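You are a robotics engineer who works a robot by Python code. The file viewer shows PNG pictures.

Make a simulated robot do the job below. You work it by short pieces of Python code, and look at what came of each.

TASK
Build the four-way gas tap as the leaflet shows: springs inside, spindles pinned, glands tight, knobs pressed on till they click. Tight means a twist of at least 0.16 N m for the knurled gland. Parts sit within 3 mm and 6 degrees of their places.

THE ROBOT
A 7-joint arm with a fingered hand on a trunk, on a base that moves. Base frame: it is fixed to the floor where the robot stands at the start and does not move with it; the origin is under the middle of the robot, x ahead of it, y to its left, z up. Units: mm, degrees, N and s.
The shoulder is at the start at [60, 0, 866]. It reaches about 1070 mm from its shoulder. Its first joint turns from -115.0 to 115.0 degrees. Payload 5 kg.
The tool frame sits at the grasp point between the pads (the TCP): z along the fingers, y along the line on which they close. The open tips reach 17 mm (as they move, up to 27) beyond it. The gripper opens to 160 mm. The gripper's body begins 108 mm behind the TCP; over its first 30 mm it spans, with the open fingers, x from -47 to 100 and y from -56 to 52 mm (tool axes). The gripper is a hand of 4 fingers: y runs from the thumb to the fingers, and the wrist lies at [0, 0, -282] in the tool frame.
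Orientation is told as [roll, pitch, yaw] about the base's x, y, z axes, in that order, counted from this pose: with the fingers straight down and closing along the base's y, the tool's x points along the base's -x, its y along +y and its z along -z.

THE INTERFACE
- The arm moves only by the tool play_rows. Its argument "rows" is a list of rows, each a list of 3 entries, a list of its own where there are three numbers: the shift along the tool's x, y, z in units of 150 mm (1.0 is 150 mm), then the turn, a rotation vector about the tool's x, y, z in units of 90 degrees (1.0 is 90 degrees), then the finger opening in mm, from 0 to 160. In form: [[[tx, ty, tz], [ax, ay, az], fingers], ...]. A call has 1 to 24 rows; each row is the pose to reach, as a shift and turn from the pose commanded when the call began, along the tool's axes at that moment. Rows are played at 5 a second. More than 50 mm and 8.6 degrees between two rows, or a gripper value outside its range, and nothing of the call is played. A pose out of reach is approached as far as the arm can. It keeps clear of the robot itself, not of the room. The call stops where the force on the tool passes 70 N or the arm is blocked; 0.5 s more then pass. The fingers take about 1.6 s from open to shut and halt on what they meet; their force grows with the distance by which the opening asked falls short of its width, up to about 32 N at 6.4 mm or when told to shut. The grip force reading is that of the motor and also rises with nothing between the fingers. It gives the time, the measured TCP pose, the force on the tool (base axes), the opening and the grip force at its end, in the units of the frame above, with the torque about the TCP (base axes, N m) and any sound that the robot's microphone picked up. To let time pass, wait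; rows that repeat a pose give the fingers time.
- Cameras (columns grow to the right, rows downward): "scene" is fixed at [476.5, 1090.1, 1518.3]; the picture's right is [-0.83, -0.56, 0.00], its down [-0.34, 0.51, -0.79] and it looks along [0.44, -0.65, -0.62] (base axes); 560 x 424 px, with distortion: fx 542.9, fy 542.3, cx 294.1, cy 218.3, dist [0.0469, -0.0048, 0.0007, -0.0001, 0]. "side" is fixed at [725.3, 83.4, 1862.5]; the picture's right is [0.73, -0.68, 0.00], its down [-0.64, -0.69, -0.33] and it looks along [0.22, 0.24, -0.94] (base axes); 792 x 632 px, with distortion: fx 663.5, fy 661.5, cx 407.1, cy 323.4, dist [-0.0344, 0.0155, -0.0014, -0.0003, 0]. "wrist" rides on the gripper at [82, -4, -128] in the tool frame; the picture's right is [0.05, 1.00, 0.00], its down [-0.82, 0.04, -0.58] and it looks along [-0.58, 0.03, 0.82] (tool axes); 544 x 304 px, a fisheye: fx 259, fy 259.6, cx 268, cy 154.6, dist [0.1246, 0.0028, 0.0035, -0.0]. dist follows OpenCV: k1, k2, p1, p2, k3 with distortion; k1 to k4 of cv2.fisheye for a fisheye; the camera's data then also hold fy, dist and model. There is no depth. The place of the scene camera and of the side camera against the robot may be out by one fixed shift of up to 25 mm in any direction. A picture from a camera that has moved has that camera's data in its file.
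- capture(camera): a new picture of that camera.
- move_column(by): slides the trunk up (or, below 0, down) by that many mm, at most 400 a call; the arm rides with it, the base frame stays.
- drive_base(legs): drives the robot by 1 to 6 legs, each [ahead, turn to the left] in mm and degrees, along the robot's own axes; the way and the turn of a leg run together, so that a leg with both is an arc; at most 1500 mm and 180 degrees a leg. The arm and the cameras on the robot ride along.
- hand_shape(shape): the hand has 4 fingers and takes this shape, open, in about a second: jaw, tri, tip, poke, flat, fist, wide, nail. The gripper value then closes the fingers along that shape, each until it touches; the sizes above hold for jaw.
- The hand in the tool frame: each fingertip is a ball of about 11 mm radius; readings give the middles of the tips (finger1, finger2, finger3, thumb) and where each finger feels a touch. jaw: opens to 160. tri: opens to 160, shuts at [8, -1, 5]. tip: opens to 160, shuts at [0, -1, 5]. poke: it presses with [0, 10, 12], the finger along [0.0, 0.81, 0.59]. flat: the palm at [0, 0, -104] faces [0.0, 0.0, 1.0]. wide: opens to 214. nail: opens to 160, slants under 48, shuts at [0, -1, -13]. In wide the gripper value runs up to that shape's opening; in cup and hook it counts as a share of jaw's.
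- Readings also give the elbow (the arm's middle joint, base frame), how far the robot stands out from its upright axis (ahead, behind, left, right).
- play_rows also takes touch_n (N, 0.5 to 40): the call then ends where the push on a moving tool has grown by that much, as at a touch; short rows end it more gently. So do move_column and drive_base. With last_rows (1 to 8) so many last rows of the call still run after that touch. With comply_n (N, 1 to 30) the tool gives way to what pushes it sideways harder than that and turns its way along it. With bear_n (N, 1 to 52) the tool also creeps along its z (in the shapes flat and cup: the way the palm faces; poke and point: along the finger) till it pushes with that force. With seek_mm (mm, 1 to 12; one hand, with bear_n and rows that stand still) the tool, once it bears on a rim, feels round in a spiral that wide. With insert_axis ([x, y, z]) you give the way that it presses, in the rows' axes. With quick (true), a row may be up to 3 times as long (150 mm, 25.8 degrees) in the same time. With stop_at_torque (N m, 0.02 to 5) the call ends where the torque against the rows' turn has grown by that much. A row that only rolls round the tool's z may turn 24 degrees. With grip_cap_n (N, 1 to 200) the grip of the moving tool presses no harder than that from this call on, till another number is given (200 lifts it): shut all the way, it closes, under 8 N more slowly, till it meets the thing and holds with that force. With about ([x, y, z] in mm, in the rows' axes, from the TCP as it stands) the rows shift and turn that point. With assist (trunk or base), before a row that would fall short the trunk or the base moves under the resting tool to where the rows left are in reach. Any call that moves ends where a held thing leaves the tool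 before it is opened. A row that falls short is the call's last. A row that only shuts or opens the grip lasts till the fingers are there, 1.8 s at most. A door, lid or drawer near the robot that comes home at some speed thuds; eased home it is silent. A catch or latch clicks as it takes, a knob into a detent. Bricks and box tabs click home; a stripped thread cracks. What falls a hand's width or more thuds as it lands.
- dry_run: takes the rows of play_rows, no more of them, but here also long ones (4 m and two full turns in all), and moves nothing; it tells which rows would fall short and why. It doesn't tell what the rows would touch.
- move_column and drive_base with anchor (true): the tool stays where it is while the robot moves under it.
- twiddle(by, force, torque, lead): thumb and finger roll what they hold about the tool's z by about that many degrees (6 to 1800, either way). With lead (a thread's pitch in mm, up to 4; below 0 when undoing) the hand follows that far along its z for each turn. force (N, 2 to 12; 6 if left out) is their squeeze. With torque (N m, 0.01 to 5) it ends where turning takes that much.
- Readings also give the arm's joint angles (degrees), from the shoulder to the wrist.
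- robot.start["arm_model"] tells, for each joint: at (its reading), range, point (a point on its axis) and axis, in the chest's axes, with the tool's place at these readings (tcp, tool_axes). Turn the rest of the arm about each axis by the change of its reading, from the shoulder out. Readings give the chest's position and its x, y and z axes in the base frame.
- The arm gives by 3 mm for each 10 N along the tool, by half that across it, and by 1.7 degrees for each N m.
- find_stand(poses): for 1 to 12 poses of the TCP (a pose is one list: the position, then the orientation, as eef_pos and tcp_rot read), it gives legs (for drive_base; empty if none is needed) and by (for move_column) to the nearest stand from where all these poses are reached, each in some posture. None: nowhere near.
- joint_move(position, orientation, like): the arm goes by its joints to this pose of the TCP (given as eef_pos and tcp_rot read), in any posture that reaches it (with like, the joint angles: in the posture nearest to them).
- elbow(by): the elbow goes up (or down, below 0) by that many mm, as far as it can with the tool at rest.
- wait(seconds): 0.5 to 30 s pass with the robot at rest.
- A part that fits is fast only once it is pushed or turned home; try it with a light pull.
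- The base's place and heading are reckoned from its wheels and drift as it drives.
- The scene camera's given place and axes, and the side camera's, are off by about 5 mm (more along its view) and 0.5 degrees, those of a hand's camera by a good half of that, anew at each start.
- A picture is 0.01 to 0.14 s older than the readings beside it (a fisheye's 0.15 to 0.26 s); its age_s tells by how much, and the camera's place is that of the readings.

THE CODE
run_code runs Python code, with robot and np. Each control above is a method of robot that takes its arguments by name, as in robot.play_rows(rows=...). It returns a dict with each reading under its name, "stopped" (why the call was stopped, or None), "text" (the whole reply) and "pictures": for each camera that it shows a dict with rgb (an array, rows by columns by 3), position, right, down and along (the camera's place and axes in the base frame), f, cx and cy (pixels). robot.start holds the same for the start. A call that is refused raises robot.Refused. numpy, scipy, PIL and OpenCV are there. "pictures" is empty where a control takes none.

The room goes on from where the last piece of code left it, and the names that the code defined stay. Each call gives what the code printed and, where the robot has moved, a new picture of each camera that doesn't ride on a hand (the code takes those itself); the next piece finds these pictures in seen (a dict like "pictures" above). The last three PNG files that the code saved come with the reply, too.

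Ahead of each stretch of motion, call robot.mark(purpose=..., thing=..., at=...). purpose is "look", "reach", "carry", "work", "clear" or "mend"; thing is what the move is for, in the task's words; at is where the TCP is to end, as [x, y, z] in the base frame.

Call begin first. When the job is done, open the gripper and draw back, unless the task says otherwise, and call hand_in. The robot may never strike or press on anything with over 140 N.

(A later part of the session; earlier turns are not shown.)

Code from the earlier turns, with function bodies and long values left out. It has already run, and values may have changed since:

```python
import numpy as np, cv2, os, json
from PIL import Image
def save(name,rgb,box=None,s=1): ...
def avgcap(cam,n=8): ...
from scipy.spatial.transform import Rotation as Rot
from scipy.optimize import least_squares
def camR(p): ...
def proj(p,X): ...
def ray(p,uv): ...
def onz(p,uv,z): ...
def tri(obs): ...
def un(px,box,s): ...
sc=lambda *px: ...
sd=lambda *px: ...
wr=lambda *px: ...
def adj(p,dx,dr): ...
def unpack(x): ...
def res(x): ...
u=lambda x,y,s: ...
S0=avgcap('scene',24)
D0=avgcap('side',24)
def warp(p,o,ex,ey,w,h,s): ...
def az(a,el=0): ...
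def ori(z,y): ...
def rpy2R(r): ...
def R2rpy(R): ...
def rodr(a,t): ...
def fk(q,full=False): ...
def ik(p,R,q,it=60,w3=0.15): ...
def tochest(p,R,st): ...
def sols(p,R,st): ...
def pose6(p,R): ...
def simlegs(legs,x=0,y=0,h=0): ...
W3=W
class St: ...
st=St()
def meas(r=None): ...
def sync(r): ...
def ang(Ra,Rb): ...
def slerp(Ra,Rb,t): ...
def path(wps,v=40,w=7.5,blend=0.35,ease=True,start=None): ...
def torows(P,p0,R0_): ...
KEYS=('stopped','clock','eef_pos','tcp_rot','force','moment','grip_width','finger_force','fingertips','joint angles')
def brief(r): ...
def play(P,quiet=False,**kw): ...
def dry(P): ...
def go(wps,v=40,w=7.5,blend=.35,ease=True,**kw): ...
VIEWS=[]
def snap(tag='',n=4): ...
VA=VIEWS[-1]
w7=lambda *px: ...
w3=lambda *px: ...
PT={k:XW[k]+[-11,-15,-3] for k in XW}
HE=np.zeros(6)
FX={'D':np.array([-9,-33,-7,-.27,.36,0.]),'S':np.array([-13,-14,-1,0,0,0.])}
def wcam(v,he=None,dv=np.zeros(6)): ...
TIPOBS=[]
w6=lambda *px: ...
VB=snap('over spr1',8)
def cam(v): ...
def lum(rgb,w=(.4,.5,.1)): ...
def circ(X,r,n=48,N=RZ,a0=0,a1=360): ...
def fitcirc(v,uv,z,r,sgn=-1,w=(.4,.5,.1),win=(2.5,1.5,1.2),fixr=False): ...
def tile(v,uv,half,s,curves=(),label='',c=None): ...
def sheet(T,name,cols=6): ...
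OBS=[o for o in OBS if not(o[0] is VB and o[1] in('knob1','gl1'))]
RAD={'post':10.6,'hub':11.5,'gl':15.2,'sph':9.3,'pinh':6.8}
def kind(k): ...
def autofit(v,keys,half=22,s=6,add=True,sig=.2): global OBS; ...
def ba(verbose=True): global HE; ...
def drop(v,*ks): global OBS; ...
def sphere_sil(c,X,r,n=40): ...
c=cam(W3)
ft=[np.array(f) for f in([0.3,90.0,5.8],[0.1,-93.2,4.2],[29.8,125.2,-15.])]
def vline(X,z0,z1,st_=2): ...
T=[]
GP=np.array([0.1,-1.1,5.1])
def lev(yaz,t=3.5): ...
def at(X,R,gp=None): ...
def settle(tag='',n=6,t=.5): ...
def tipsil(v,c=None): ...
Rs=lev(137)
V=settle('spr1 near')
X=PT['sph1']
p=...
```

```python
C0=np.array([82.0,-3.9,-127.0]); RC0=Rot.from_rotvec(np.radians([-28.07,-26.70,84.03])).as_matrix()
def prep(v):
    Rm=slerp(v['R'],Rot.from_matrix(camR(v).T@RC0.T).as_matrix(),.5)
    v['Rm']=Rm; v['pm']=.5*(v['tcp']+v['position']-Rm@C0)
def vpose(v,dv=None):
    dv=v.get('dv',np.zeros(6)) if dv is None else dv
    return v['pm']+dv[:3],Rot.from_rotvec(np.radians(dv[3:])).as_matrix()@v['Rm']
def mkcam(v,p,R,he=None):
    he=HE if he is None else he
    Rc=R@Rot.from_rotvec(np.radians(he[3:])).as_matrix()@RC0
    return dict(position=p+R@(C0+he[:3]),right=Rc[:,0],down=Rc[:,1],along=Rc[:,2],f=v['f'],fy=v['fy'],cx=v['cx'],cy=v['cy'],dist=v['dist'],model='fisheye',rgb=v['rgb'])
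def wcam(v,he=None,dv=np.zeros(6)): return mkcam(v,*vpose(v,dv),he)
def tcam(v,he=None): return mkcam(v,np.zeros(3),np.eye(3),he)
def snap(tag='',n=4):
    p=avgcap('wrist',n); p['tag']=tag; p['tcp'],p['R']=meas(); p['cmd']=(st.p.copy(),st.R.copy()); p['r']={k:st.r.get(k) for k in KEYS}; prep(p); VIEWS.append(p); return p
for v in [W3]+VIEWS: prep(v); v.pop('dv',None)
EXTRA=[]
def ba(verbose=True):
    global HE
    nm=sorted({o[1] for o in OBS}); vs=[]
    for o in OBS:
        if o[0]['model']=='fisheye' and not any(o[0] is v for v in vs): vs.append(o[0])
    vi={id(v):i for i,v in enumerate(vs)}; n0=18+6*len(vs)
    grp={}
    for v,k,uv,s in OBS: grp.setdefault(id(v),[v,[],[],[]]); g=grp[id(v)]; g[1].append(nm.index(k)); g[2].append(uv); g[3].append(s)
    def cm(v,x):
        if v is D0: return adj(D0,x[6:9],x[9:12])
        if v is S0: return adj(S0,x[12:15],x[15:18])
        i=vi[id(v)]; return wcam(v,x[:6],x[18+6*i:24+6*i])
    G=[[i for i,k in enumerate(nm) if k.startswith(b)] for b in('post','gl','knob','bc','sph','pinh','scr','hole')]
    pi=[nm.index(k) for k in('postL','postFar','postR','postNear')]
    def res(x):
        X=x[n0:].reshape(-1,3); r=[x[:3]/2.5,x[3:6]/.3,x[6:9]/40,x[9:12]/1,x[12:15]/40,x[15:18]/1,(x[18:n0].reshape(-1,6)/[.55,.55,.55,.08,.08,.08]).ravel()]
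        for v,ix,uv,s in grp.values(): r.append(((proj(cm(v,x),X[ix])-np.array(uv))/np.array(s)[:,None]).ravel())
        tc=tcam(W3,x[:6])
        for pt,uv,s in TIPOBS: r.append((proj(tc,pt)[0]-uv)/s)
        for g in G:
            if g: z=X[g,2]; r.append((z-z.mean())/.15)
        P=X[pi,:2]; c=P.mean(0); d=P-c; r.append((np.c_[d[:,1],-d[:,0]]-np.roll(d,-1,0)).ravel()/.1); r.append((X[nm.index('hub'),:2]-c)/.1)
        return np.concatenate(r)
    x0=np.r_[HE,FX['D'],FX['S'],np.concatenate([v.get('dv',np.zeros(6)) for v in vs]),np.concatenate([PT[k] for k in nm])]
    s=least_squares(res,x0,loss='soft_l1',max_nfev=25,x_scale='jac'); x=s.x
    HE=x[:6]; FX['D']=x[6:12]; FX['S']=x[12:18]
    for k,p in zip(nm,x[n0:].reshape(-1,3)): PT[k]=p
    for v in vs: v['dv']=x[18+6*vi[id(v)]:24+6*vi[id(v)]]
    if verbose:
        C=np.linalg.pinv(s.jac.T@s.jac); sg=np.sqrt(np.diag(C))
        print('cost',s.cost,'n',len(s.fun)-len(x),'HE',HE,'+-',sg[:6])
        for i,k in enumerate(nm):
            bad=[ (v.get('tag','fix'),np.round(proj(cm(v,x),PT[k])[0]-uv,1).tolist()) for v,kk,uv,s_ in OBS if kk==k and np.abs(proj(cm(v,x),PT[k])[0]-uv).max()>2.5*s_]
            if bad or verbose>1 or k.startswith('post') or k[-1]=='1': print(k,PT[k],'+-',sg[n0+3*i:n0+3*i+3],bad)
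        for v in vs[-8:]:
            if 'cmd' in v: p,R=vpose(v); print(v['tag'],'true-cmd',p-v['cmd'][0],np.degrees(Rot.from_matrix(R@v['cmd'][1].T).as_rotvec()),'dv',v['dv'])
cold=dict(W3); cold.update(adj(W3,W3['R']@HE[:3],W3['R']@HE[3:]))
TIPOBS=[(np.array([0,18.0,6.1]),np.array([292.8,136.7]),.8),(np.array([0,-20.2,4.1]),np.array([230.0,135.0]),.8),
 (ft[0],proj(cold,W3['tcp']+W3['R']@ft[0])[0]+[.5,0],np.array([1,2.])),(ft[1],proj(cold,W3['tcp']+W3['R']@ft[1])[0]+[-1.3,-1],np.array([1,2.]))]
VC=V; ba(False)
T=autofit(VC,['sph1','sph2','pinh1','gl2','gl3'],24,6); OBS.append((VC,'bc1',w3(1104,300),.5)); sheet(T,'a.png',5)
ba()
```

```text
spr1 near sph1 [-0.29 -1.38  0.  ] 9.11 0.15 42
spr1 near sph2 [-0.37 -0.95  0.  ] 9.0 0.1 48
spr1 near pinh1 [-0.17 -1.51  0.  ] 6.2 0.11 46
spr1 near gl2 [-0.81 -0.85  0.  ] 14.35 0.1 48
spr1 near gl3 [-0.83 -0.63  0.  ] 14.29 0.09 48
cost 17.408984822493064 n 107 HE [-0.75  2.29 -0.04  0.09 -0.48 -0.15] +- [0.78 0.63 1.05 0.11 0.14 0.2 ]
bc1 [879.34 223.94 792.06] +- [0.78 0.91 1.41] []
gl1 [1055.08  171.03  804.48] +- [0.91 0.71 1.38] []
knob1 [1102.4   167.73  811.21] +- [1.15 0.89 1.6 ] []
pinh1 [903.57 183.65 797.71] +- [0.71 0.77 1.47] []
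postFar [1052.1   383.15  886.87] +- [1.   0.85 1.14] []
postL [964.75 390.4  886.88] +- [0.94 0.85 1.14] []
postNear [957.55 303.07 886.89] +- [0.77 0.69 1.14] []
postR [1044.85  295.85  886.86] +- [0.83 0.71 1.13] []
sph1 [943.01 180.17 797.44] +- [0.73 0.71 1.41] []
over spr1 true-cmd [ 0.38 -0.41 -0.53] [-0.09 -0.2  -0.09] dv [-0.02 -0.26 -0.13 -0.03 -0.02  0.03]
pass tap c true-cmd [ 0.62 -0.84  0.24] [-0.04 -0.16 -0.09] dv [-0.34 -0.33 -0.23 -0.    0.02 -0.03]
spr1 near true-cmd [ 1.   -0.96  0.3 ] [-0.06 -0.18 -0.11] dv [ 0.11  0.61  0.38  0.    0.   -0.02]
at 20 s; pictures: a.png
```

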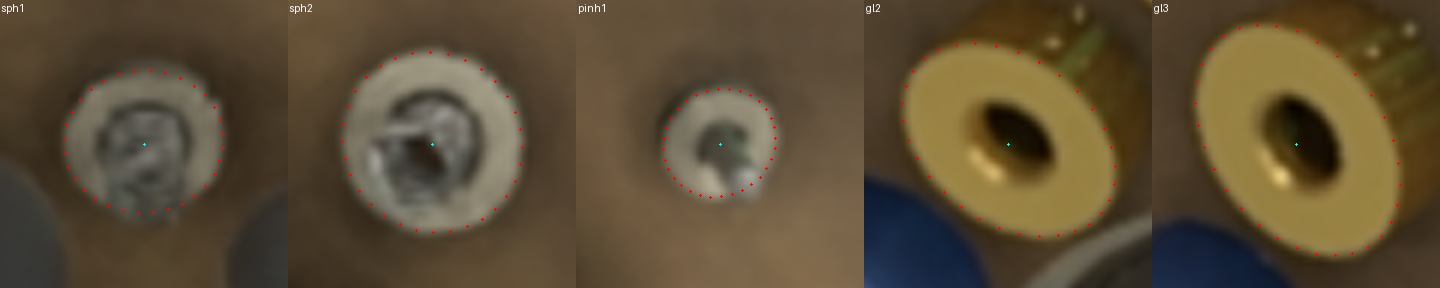

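```python
def relock(v):
    st.p,st.R=vpose(v); st.p=st.p.copy()
relock(VC)
X=PT['sph1'].copy(); X[2]=806.8
r=go([(at(X,Rs),Rs,15)],v=8)
r=play([(st.p,st.R,0)],grip_cap_n=6)
V=settle('spr1 grip'); brief(st.r)
X=PT['sph1']
tile(V,(262,135),45,12,[circ(X,9.1,32),circ(X+[0,0,10.5],4.5,20)]+tipsil(V)).save('a.png')
```

```text
err [-0.91  0.72 -1.26] 0.17
clock: 21.2 | eef_pos: [941.6, 181.5, 810.7] | tcp_rot: [3.4, -0.1, 46.9] | force: [0.1, 0.0, -0.3] | moment: [0.04, 0.0, 0.01] | grip_width: 15.3 | finger_force: 0.0 | fingertips: [[30.7, 124.2, -14.6], [-0.7, 18.6, 6.0], [-30.4, 124.3, -15.4], [0.0, -20.0, 4.2]] | joint angles: [38.6, 37.1, 20.7, 106.8, -29.8, 49.4, -162.7] | joints allow a turn about the tool's z of: [360.0, -20.0]
err [-0.71  0.82 -1.06] 0.25
clock: 22.5 | eef_pos: [941.8, 181.6, 810.9] | tcp_rot: [3.3, -0.1, 46.9] | force: [-0.5, 0.8, 0.6] | mean force: [-0.01, -0.23, 0.04] | moment: [-0.02, -0.03, 0.03] | grip_width: 6.7 | finger_force: 6.1 | fingertips: [[29.4, 113.7, -5.8], [-0.1, 13.1, 5.8], [-29.8, 112.2, -5.0], [-0.2, -15.0, 4.3]] | touch: [-, [-1.0, 3.9, 6.0], -, [-0.7, -4.9, 5.6]] | joint angles: [38.6, 37.1, 20.8, 106.8, -29.8, 49.4, -162.7] | joints allow a turn about the tool's z of: [360.0, -20.0]
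clock: 23.0 | eef_pos: [941.8, 181.6, 811.0] | tcp_rot: [3.3, -0.1, 46.9] | force: [0.1, -0.2, 0.2] | mean force: [-0.2, 0.07, -0.07] | moment: [0.0, -0.01, -0.01] | grip_width: 6.6 | finger_force: 6.1 | fingertips: [[29.7, 102.1, 1.1], [-0.1, 13.1, 5.8], [-30.0, 101.4, 2.0], [-0.2, -15.0, 4.3]] | touch: [-, [-0.8, 4.5, 6.4], -, [-1.4, -4.8, 5.0]] | joint angles: [38.6, 37.1, 20.8, 106.8, -29.8, 49.4, -162.7]
at 23 s; pictures: scene, side, a.png
```

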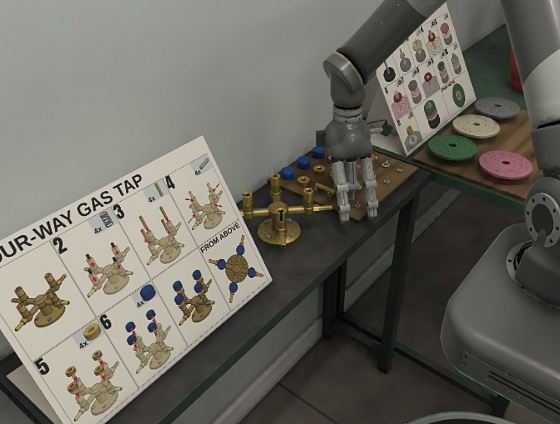

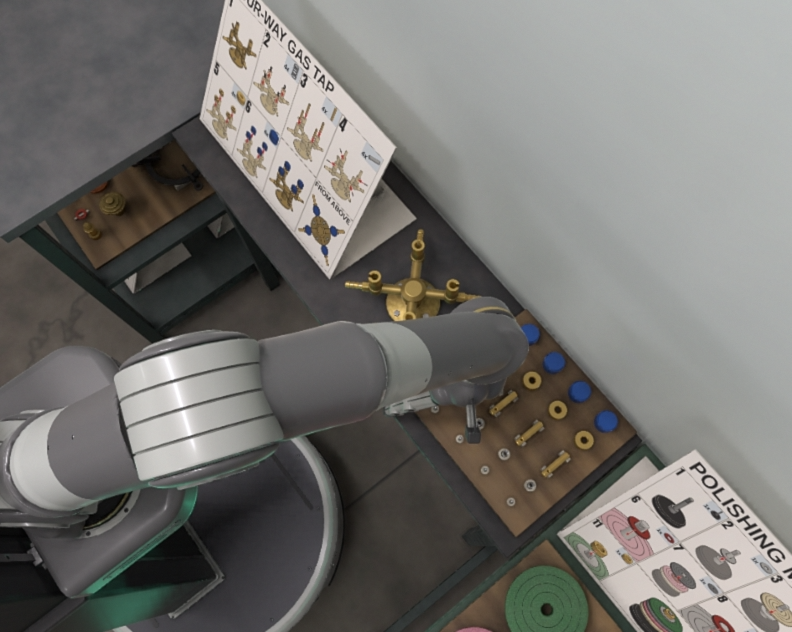

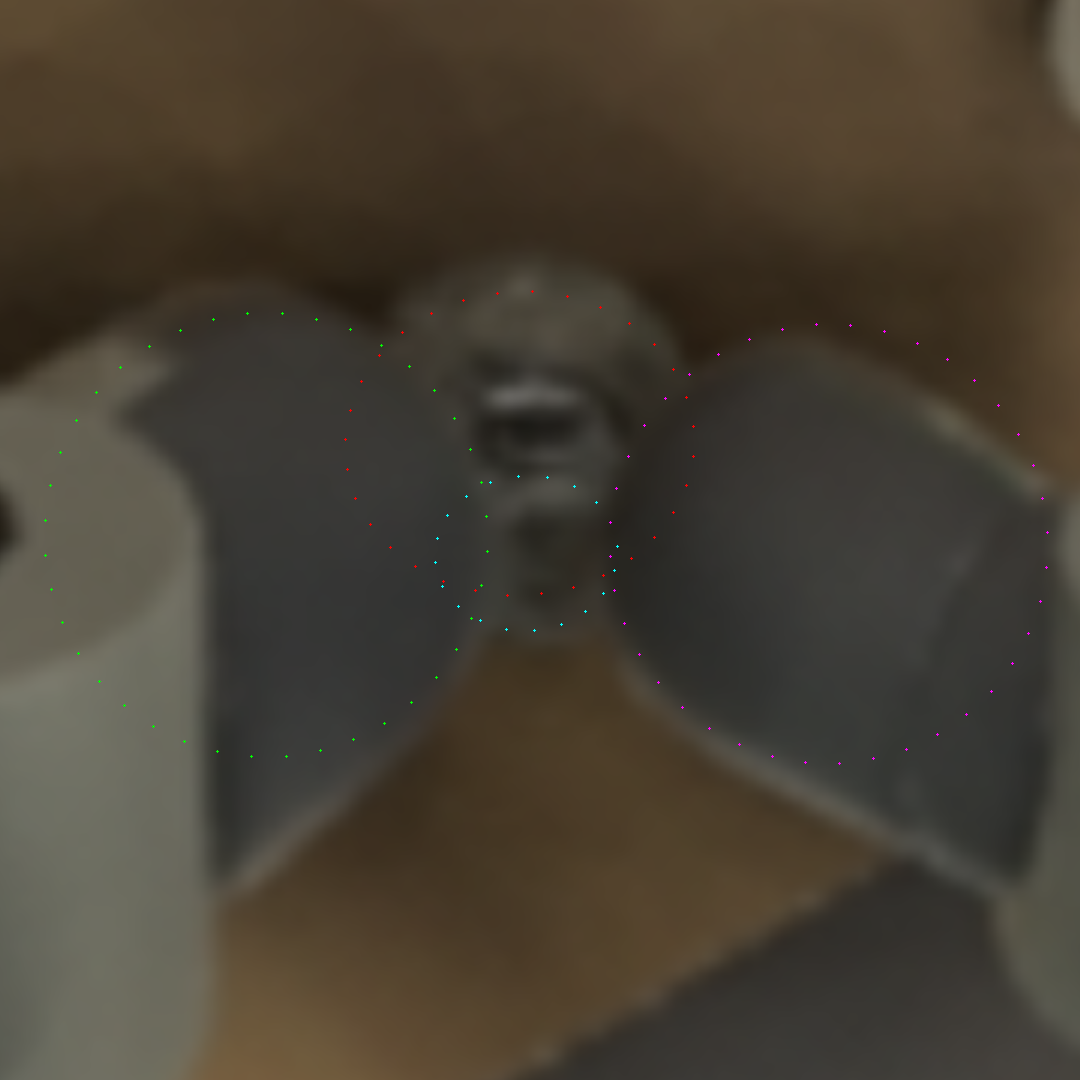

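```python
Dn,Sn=cam(D0),cam(S0)
LBR=tri([(Dn,sd(3,275)),(Sn,un((1090,622),(0,125),4))])[0]; LTR=tri([(Dn,un((825,590),(190,0),4)),(Sn,un((811,41),(0,125),4))])[0]
MTL=tri([(Dn,u(1391,900,2)),(Sn,u(914,105,2.5))])[0]; MBL=tri([(Dn,u(1115,1068,2)),(Sn,u(1016,388,2.5))])[0]
print(LBR,LTR,MTL,MBL,onz(Dn,[u(1012,1112,2),u(345,268,2),u(1282,880,2),u(790,325,2),u(832,437,2)],784.5))
PN={'L':'postL','F':'postFar','R':'postR','N':'postNear'}
post=lambda k: PT[PN[k]].copy()
Rf=lev(146)
P=path([(st.p+[0,0,35],None,0),(at([985,235,925],Rs),Rs,0),(at(post('F')+[-8,-15,40],Rf),Rf,0),(at(post('F')+[0,0,24],Rf),Rf,0)],v=35)
print(len(P),dry(P))
```

```text
[930.71 472.65 786.95] [1078.42  459.38 1049.12] [1054.42  -97.8  1048.36] [907.28 -84.46 789.26] [[ 827.    -53.41  784.5 ]
 [ 907.29  901.74  784.5 ]
 [1112.21  -78.43  784.5 ]
 [1171.52  569.02  784.5 ]
 [1120.33  458.03  784.5 ]]
11 every row is in reach
fingertips at the last pose, as now bent (base frame): [[950.0, 416.0, 921.0], [1040.0, 391.0, 911.0], [984.0, 465.0, 920.0], [1063.0, 376.0, 911.0]]
at 23 s; pictures: scene, side
```

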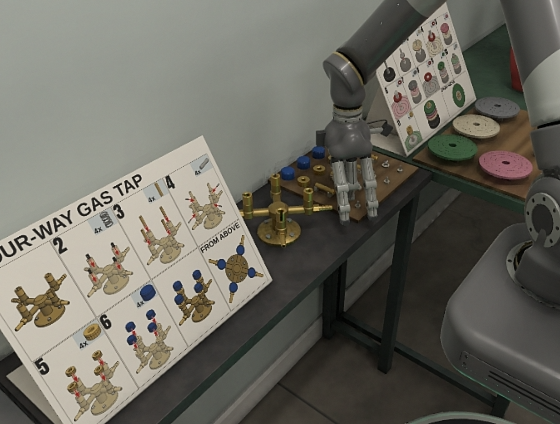

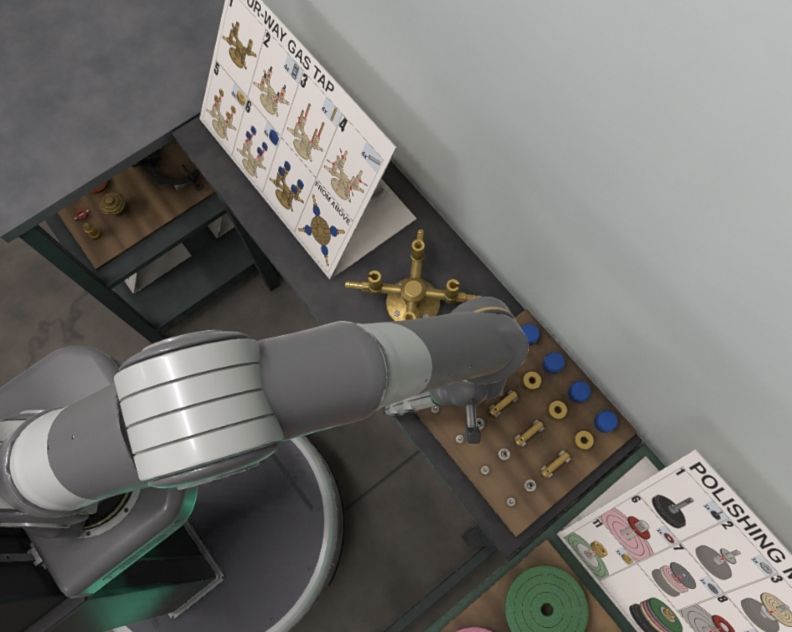

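```python
P0=robot.start['pictures']
a=Image.fromarray(P0['scene']['rgb']).crop((480,0,560,150)).resize((560,1050),Image.LANCZOS)
b=Image.fromarray(P0['side']['rgb']).crop((200,480,350,630)).resize((1050,1050),Image.LANCZOS)
im=Image.new('RGB',(1610,1050)); im.paste(a,(0,0)); im.paste(b,(560,0)); im.save('a.png')
# fixed cameras in the start frame are nearly the same as now
X,e=tri([(Sn,(529,18)),(Dn,(310,548))]); print(X,e, rpy2R([0,0,0]).T@(X-np.array([605.6,124.5,1081.2])))
print(proj(Sn,[[605.6-0.4,124.5+90,1081.2-6],[605.6+30,124.5+90,1081.2-6]]),proj(Dn,[[605.6+30,124.5+90,1081.2-6]]))
S=avgcap('scene',3); p,R=st.p,st.R
tile(S,(348,150),75,7,[np.array([p+R@[x,0,z] for x in(-100,-75,-50,0,50,75,100) for z in(-200,-167,-138,-108,0)])],c=Sn).save('b.png')
```

```text
[ 661.4   117.23 1226.41] [array([-0.21,  0.04]), array([-0.2 ,  0.25])] [ -55.8    -7.27 -145.21]
[[522.65 136.29]
 [503.59 131.38]] [[255.17 498.47]]
at 23 s; pictures: a.png, b.png
```

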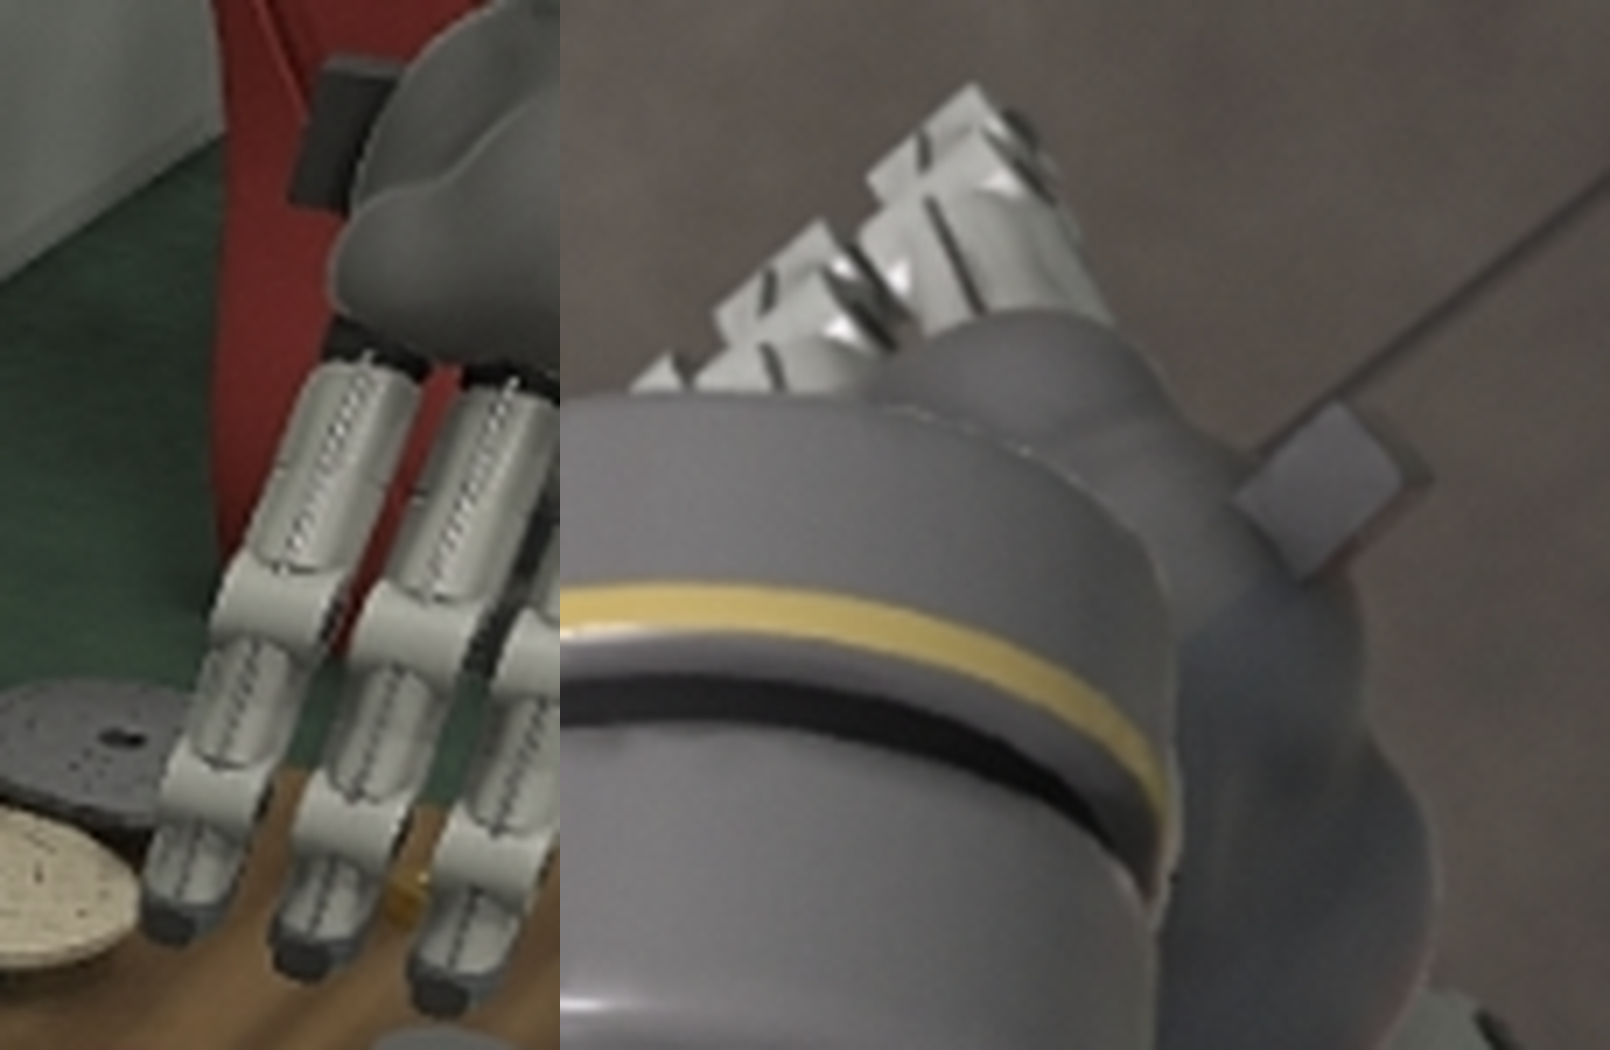

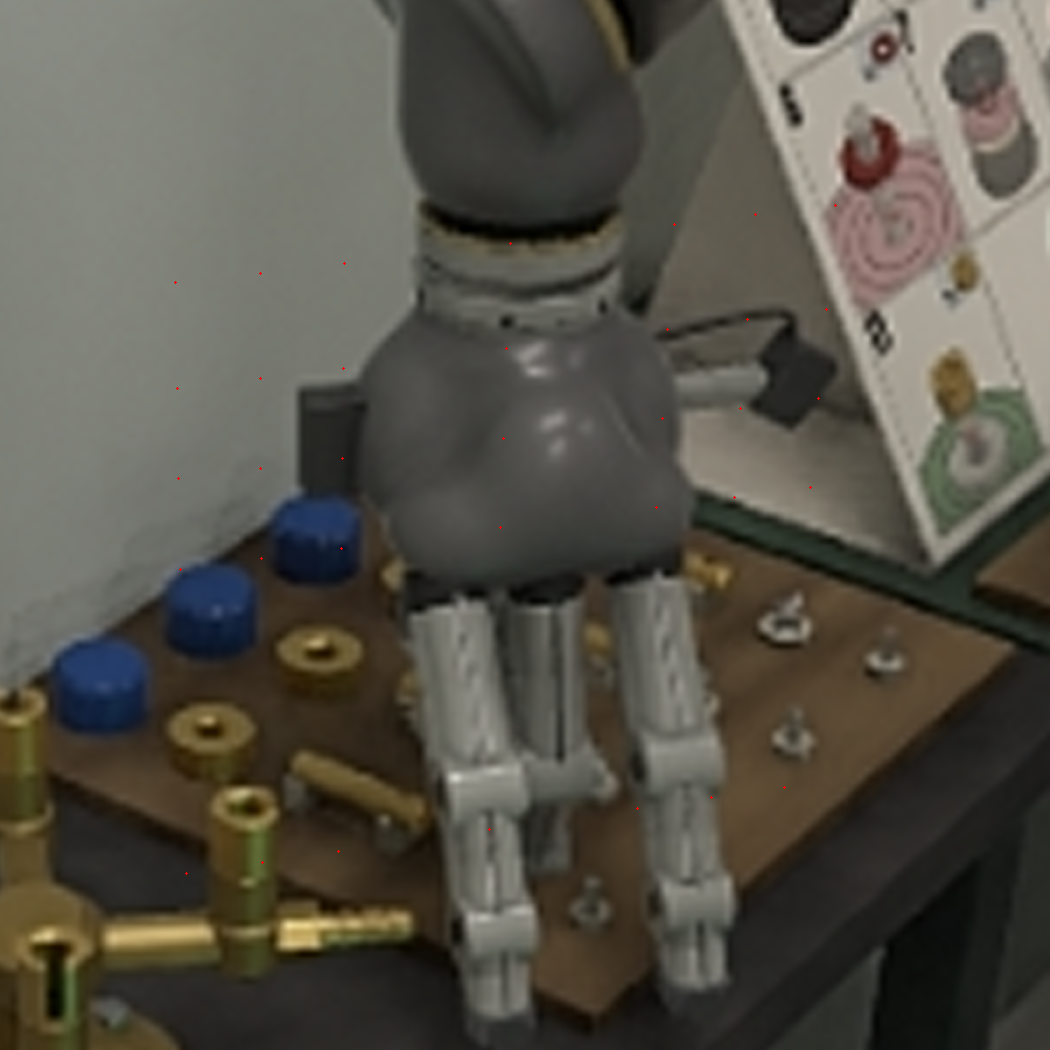

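```python
def onplane(c,uv,p0,n):
    v=ray(c,uv); return c['position']+v*(((np.array(p0)-c['position'])@n)/(v@n))[:,None]
tc=tcam(VC); EX=np.array([1.,0,0])
print('finger DIP,PIP',onplane(tc,[w3(1001,414),w3(1165,563)],[12,0,0],EX),'thumb',onplane(tc,[w3(597,402),w3(367,515)],[13,0,0],EX),'idle',onplane(tc,[w3(1512,363),w3(1532,473)],[42,0,0],EX))
print('open finger',onplane(tc,[wr(1056,379),wr(1075,497)],[12,0,0],EX),'thumb',onplane(tc,[wr(247,331),wr(221,447)],[13,0,0],EX))
```

```text
finger DIP,PIP [[ 12.    36.32 -12.58]
 [ 12.    52.86 -50.22]] thumb [[ 13.   -33.2  -16.63]
 [ 13.   -59.62 -48.8 ]] idle [[ 42.   111.33 -36.31]
 [ 42.    85.63 -67.27]]
open finger [[ 12.    85.02 -20.95]
 [ 12.    70.26 -56.8 ]] thumb [[ 13.   -88.64 -18.55]
 [ 13.   -72.88 -54.77]]
at 23 s; pictures: none, as the robot has not moved
```

```python
def chain(name,P,r,step=7):
    out=[]
    for (a,ra),(b,rb) in zip(zip(P,r),zip(P[1:],r[1:])):
        a=np.array(a,float);b=np.array(b,float); n=max(int(np.linalg.norm(b-a)/step),1)
        out+=[(name,a+(b-a)*t,ra+(rb-ra)*t) for t in np.linspace(0,1,n+1)]
    return out
IDLE=[125,90]
def handmodel(g,idle=None):
    t=(g-15)/145; S=[]
    S+=chain('tipF',[[0,10.5+g/2,6],[0,36.3+t*48.7,-12.6-t*8.4]],[11,11.5])+chain('fing',[[0,36.3+t*48.7,-12.6-t*8.4],[0,53+t*17,-50-t*7],[0,42,-100]],[13.5,15,13])
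    S+=chain('tipT',[[0,-12.7-g/2,4.1],[0,-33.2-t*55.4,-16.6-t*2]],[11.5,12])+chain('thumb',[[0,-33.2-t*55.4,-16.6-t*2],[0,-59.6-t*13,-49-t*6],[0,-42,-100]],[15,17,15])
    for x in(-30,30):
        for y in (idle or IDLE):
            if y>110: S+=chain('idle',[[x,125,-15],[x,111,-36],[x,85.6,-67],[x,45,-100]],[11,13.5,15,13])
            else: S+=chain('idle',[[x,90,6],[x,85,-21],[x,70,-57],[x,42,-100]],[11,13.5,15,13])
        S+=[('body',np.array([x,35,-113.]),19)]
    S+=[('body',np.array([0,0,-140.]),50),('body',np.array([0,-36,-118.]),22),('body',np.array([0,28,-125.]),28)]
    S+=chain('box',[[-53,-7,-127],[-53,-7,-153]],[13,13])+chain('cam',[[45,-4,-138],[75,-4,-138]],[8,8])+[('cam',np.array([86,-4,-134.]),19)]
    S+=chain('wrist',[[0,0,-170],[0,0,-210],[0,0,-240],[0,0,-285]],[34,34,42,50],15)
    return [s[0] for s in S],np.array([s[1] for s in S]),np.array([s[2] for s in S])
RX=az(-4.75);RY=az(85.25)
def sdbox(P,lo,hi):
    Q=np.c_[P@RX,P@RY,P[:,2]]; d=np.maximum(np.array(lo)-Q,Q-np.array(hi)); return np.linalg.norm(np.maximum(d,0),axis=1)+np.minimum(d.max(1),0)
def sdcyl(P,c,r,z0,z1):
    d=np.c_[np.hypot(P[:,0]-c[0],P[:,1]-c[1])-r,np.maximum(z0-P[:,2],P[:,2]-z1)]; return np.linalg.norm(np.maximum(d,0),axis=1)+np.minimum(d.max(1),0)
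def sdcap(P,a,b,r):
    a=np.array(a,float);b=np.array(b,float); t=np.clip((P-a)@(b-a)/((b-a)@(b-a)),0,1); return np.linalg.norm(P-a-t[:,None]*(b-a),axis=1)-r
def sdprism(P,B,T,sgn):
    u_=P@RX; z=P[:,2]; b=np.array([B@RX,B[2]]);t=np.array([T@RX,T[2]]); d=(t-b)/np.linalg.norm(t-b); Q=np.c_[u_,z]
    s=np.clip((Q-b)@d,0,np.linalg.norm(t-b)); dist=np.linalg.norm(Q-b-s[:,None]*d,axis=1)
    inside=((Q-b)@np.array([d[1],-d[0]])>0)&(z<t[1]); d1=np.where(inside,-dist,dist); d2=-sgn*(P@RY-.5*(B+T)@RY)
    D=np.c_[d1,d2]; return np.linalg.norm(np.maximum(D,0),axis=1)+np.minimum(D.max(1),0)
STAGE={k:0 for k in 'LFRN'}  # 0 bare, 1 spindle, 2 gland, 3 knob
GONE=set()
def env(P):
    E={}; zb=PT['bc1'][2]; zp=PT['postL'][2]
    E['wall']=1114.7-P@np.array([.9958,-.0912,0])
    E['table']=sdbox(P,[828,12,750],[1200,980,784.5]); E['green']=sdbox(P,[440,-900,750],[1200,15,786]); E['wheels']=sdbox(P,[520,-500,780],[880,-12,820])
    E['board']=sdbox(P,[PT['bc1']@RX,PT['bc2']@RY,780],[PT['bc3']@RX,PT['bc1']@RY,zb])
    E['leaflet']=sdprism(P,LBR,LTR,1); E['mop']=sdprism(P,MBL,MTL,-1)
    h=PT['hub']; E['hub']=sdcyl(P,h,20,784,h[2])
    for k in 'LFRN':
        p=post(k); d=(p-h)*[1,1,0]; d/=np.linalg.norm(d)
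        e=sdcyl(P,p,10.2,zp-55,zp)
        if STAGE[k]>=1: e=np.minimum(e,sdcyl(P,p,5.5,zp-5,zp+33))
        if STAGE[k]>=2: e=np.minimum(e,sdcyl(P,p,15.3,zp-10,zp+4))
        if STAGE[k]>=3: e=np.minimum(e,sdcyl(P,p,18,zp+15,zp+40))
        E['post'+k]=e; E['noz'+k]=sdcap(P,np.r_[h[:2],zp-45],np.r_[(p+d*47)[:2],zp-45],7.5)
    for i in(1,2,3,4):
        s=PT[f'sph{i}']; g=PT[f'gl{i}']; q=PT[f'pinh{i}']
        E[f'cup{i}']=np.minimum(sdcyl(P,s,9.1,zb,s[2]),sdcyl(P,q,6.3,zb,q[2]))
        if f'spring{i}' not in GONE: E[f'spring{i}']=sdcyl(P,s,4.5,zb,s[2]+10.5)
        if f'pin{i}' not in GONE: E[f'pin{i}']=sdcyl(P,q,2,zb,q[2]+10.5)
        if f'gland{i}' not in GONE: E[f'gland{i}']=sdcyl(P,g,15.3,zb,g[2])
        if f'knob{i}' not in GONE: E[f'knob{i}']=sdcyl(P,g+RX*47.4,18,zb,zb+19.5)
        if f'spindle{i}' not in GONE: E[f'spindle{i}']=sdcap(P,np.r_[(s+RX*30)[:2],zb+13],np.r_[(s+RX*74)[:2],zb+13],5.6)
        E[f'cradle{i}']=np.minimum(*[sdbox(P,[s@RX+a,s@RY-9.5,zb],[s@RX+a+10,s@RY+9.5,zb+11]) for a in(29,66)])
    return E
def clear(Ps,thr=12,gmin=None,idle=None,show=True,sub=3):
    best={}; Ps=list(Ps); Q=[]
    prev=(st.p,st.R,st.g) if len(Ps)>1 else Ps[0]
    for x in Ps:
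        for t in np.arange(1,sub+1)/sub: Q.append((prev[0]+(x[0]-prev[0])*t,slerp(prev[1],x[1],t),prev[2]+(x[2]-prev[2])*t))
        prev=x
    for i,(p,R,g) in enumerate(Q):
        nm,C,r=handmodel(max(g,gmin or 0),idle); E=env(p+C@R.T); nm=np.array(nm)
        for k,d in E.items():
            d=d-r
            if d.min()<thr:
                for part in set(nm[d<thr]):
                    m=d[nm==part].min()
                    if m<best.get((str(part),k),(99,))[0]: best[(str(part),k)]=(round(m,1),i//sub)
    out=sorted(best.items(),key=lambda x:x[1])
    if show: print('clear:',', '.join(f'{a}-{b} {m}@{i}' for (a,b),(m,i) in out))
    return out
GONE.add('spring1')
P=path([(st.p+[0,0,75],None,0),(at([990,240,930],Rs),Rs,0),(at(post('F')+[-6,-12,42],Rf),Rf,0),(at(post('F')+[0,0,24],Rf),Rf,0)],v=35)
clear(P,gmin=7); print(len(P),dry(P))
```

```text
clear: idle-leaflet 0.2@10, idle-nozN 2.8@0, tipT-spindle1 4.6@0, tipT-cup1 4.9@0, tipF-cup1 5.3@0, tipT-cradle1 8.1@0, tipT-board 9.1@0, tipF-board 9.5@0
11 every row is in reach
fingertips at the last pose, as now bent (base frame): [[950.0, 416.0, 921.0], [1040.0, 391.0, 911.0], [984.0, 465.0, 920.0], [1063.0, 376.0, 911.0]]
at 23 s; pictures: scene, side
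```

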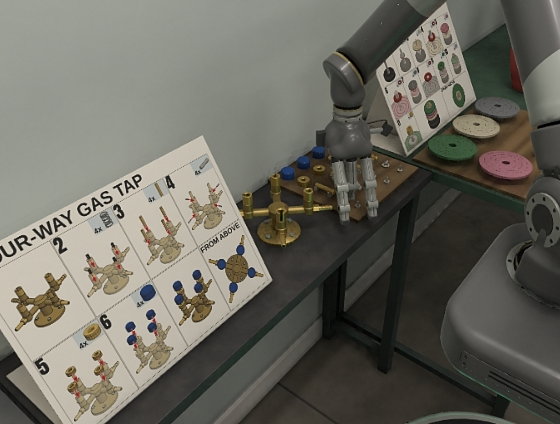

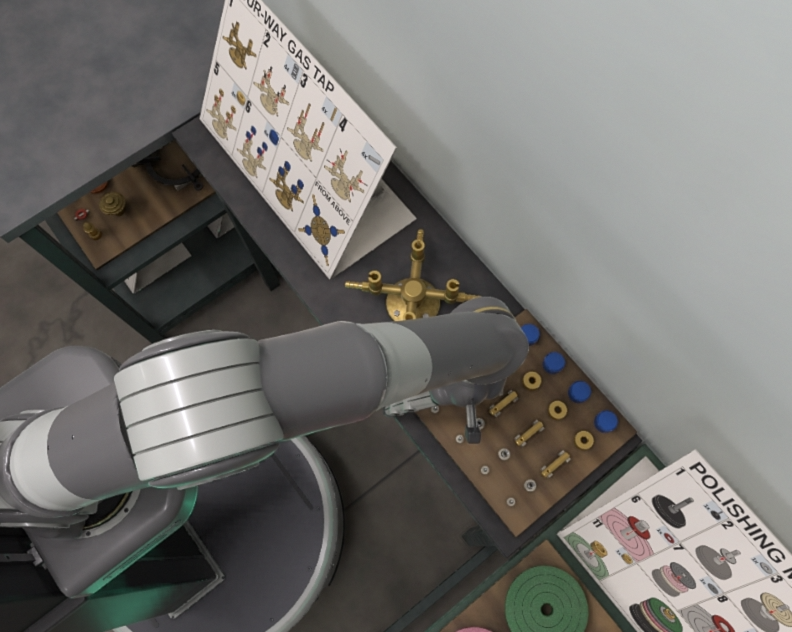

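```python
for k in 'FLRN':
    print(k)
    for y in range(100,270,10):
        R=lev(y); o=[x for x in clear([(at(post(k)+[0,0,11.5],R),R,10)],thr=15,show=False) if not(x[0][0] in('tipF','tipT','fing','thumb') and x[0][1]=='post'+k)]
        print('  ',y,[(a+'-'+b,float(m)) for (a,b),(m,i) in o[:3]])
for y in(155,165,175):
    Rf=lev(y)
    P=path([(st.p+[0,0,75],None,0),(at([990,240,930],Rs),Rs,0),(at(post('F')+[-6,-12,42],Rf),Rf,0),(at(post('F')+[0,0,24],Rf),Rf,0)],v=35)
    print(y,dry(P))
```

```text
F
   100 [('idle-leaflet', -51.9)]
   110 [('idle-leaflet', -32.6)]
   120 [('idle-leaflet', -24.3)]
   130 [('idle-leaflet', -18.2)]
   140 [('idle-leaflet', -9.5), ('idle-postL', 13.3)]
   150 [('idle-leaflet', 2.9), ('idle-postL', 5.6)]
   160 [('idle-postL', 5.2)]
   170 [('idle-postL', 9.1), ('box-leaflet', 14.0)]
   180 [('idle-postL', 9.7), ('box-leaflet', 11.6)]
   190 [('idle-postL', 5.2), ('box-leaflet', 12.0)]
   200 [('idle-postL', 5.4), ('idle-postN', 13.3)]
   210 [('idle-postL', 12.6)]
   220 [('cam-wall', 14.0)]
   230 [('cam-wall', 5.9), ('thumb-leaflet', 11.6), ('idle-postR', 13.3)]
   240 [('cam-wall', 0.2), ('idle-postR', 5.6), ('thumb-leaflet', 6.2)]
   250 [('cam-wall', -3.0), ('thumb-leaflet', 2.5), ('idle-postR', 5.2)]
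   260 [('cam-wall', -3.6), ('thumb-leaflet', 0.7), ('idle-postR', 9.1)]
L
   100 [('idle-leaflet', 5.5)]
   110 []
   120 []
   130 []
   140 []
   150 []
   160 []
   170 []
   180 []
   190 []
   200 []
   210 []
   220 []
   230 [('idle-postN', 13.4), ('thumb-leaflet', 14.6)]
   240 [('idle-postN', 5.6), ('thumb-leaflet', 14.6)]
   250 [('idle-postN', 5.2)]
   260 [('idle-postN', 9.1)]
R
   100 [('idle-postF', 5.1)]
   110 [('idle-postF', 5.4), ('idle-postL', 13.3)]
   120 [('idle-postF', 12.6)]
   130 []
   140 [('idle-postN', 13.3)]
   150 [('idle-postN', 5.6), ('idle-postL', 13.2)]
   160 [('idle-postN', 5.1)]
   170 [('idle-postN', 9.1)]
   180 [('idle-postN', 9.7)]
   190 [('idle-postN', 5.1)]
   200 [('idle-postN', 5.4)]
   210 [('idle-postN', 12.6)]
   220 [('cam-wall', 13.2)]
   230 [('cam-wall', 5.2)]
   240 [('cam-wall', -0.5)]
   250 [('cam-wall', -3.7)]
   260 [('cam-wall', -4.3)]
N
   100 [('idle-postL', 5.2)]
   110 [('idle-postL', 5.4)]
   120 [('idle-postL', 12.6)]
   130 []
   140 []
   150 []
   160 []
   170 []
   180 []
   190 []
   200 []
   210 []
   220 []
   230 []
   240 []
   250 []
   260 []
155 every row is in reach
fingertips at the last pose, as now bent (base frame): [[946.0, 400.0, 921.0], [1039.0, 390.0, 911.0], [972.0, 454.0, 920.0], [1064.0, 378.0, 911.0]]
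165 every row is in reach
fingertips at the last pose, as now bent (base frame): [[945.0, 381.0, 921.0], [1038.0, 387.0, 911.0], [961.0, 439.0, 920.0], [1065.0, 380.0, 911.0]]
175 every row is in reach
fingertips at the last pose, as now bent (base frame): [[947.0, 362.0, 921.0], [1038.0, 385.0, 911.0], [953.0, 422.0, 920.0], [1066.0, 382.0, 911.0]]
at 23 s; pictures: scene, side
```

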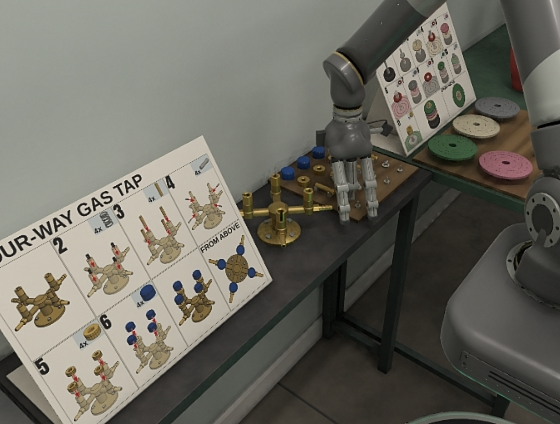

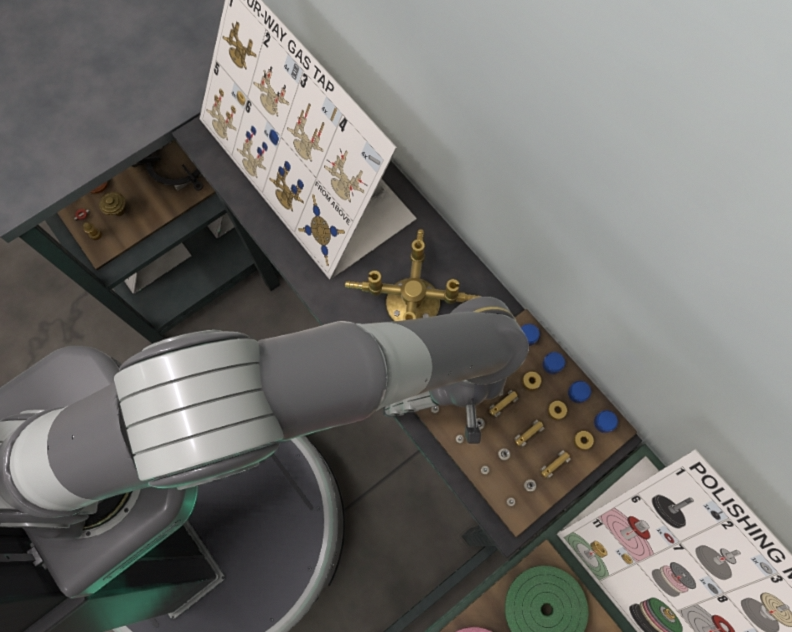

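```python
Rf=lev(168)
robot.mark(purpose='carry',thing='spring',at=[float(x) for x in at(post('F')+[0,0,12],Rf)])
P=path([(st.p+[-4,-3,75],None,0),(at([990,240,930],Rs),Rs,0),(at(post('F')+[-6,-12,42],Rf),Rf,0),(at(post('F')+[0,0,24],Rf),Rf,0)],v=35)
clear(P,gmin=7); r=play(P)
V=settle('spr1 over F'); brief(st.r)
def spring_model(v,gp=None,L=15.5,up=1.2):
    p,R=vpose(v); X=p+R@(GP if gp is None else gp); return [circ(X+[0,0,up],4.5,20),circ(X+[0,0,up-L],4.5,20)]
tile(V,(262,125),45,12,[circ(post('F'),10,32)]+spring_model(V)).save('a.png'); save('b.png',V['rgb'],None,3)
```

```text
clear: idle-nozN 3.1@0, tipT-cup1 4.4@0, tipT-spindle1 4.7@0, tipF-cup1 4.9@0, tipT-cradle1 8.1@0, tipT-board 8.6@0, tipF-board 9.1@0
err [-0.55  0.49  0.07] 0.37
clock: 25.9 | eef_pos: [1050.8, 383.9, 916.1] | tcp_rot: [3.8, -0.1, 78.2] | force: [-1.0, 0.7, -0.1] | moment: [0.01, -0.01, 0.02] | grip_width: 6.4 | finger_force: 5.6 | fingertips: [[29.4, 94.2, 4.5], [-0.1, 13.1, 5.8], [-29.2, 94.4, 4.8], [-0.2, -15.0, 4.3]] | touch: [-, [-1.3, 4.0, 6.1], -, [-1.4, -5.5, 5.5]] | joint angles: [26.7, 39.5, 41.0, 91.8, -47.6, 74.2, -171.5] | joints allow a turn about the tool's z of: [360.0, 0.0]
clock: 26.4 | eef_pos: [1051.1, 383.5, 916.0] | tcp_rot: [3.7, 0.1, 78.1] | force: [0.3, 0.4, 0.1] | mean force: [-0.16, 0.1, 0.1] | moment: [-0.02, -0.01, 0.03] | grip_width: 6.4 | finger_force: 5.5 | fingertips: [[29.4, 94.2, 4.5], [-0.1, 13.1, 5.8], [-29.2, 94.4, 4.8], [-0.2, -15.0, 4.3]] | touch: [-, [-1.4, 4.4, 5.8], -, [-1.7, -4.9, 5.4]] | joint angles: [26.8, 39.5, 41.1, 91.9, -47.5, 74.1, -171.4]
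at 26 s; pictures: scene, side, a.png, b.png
```

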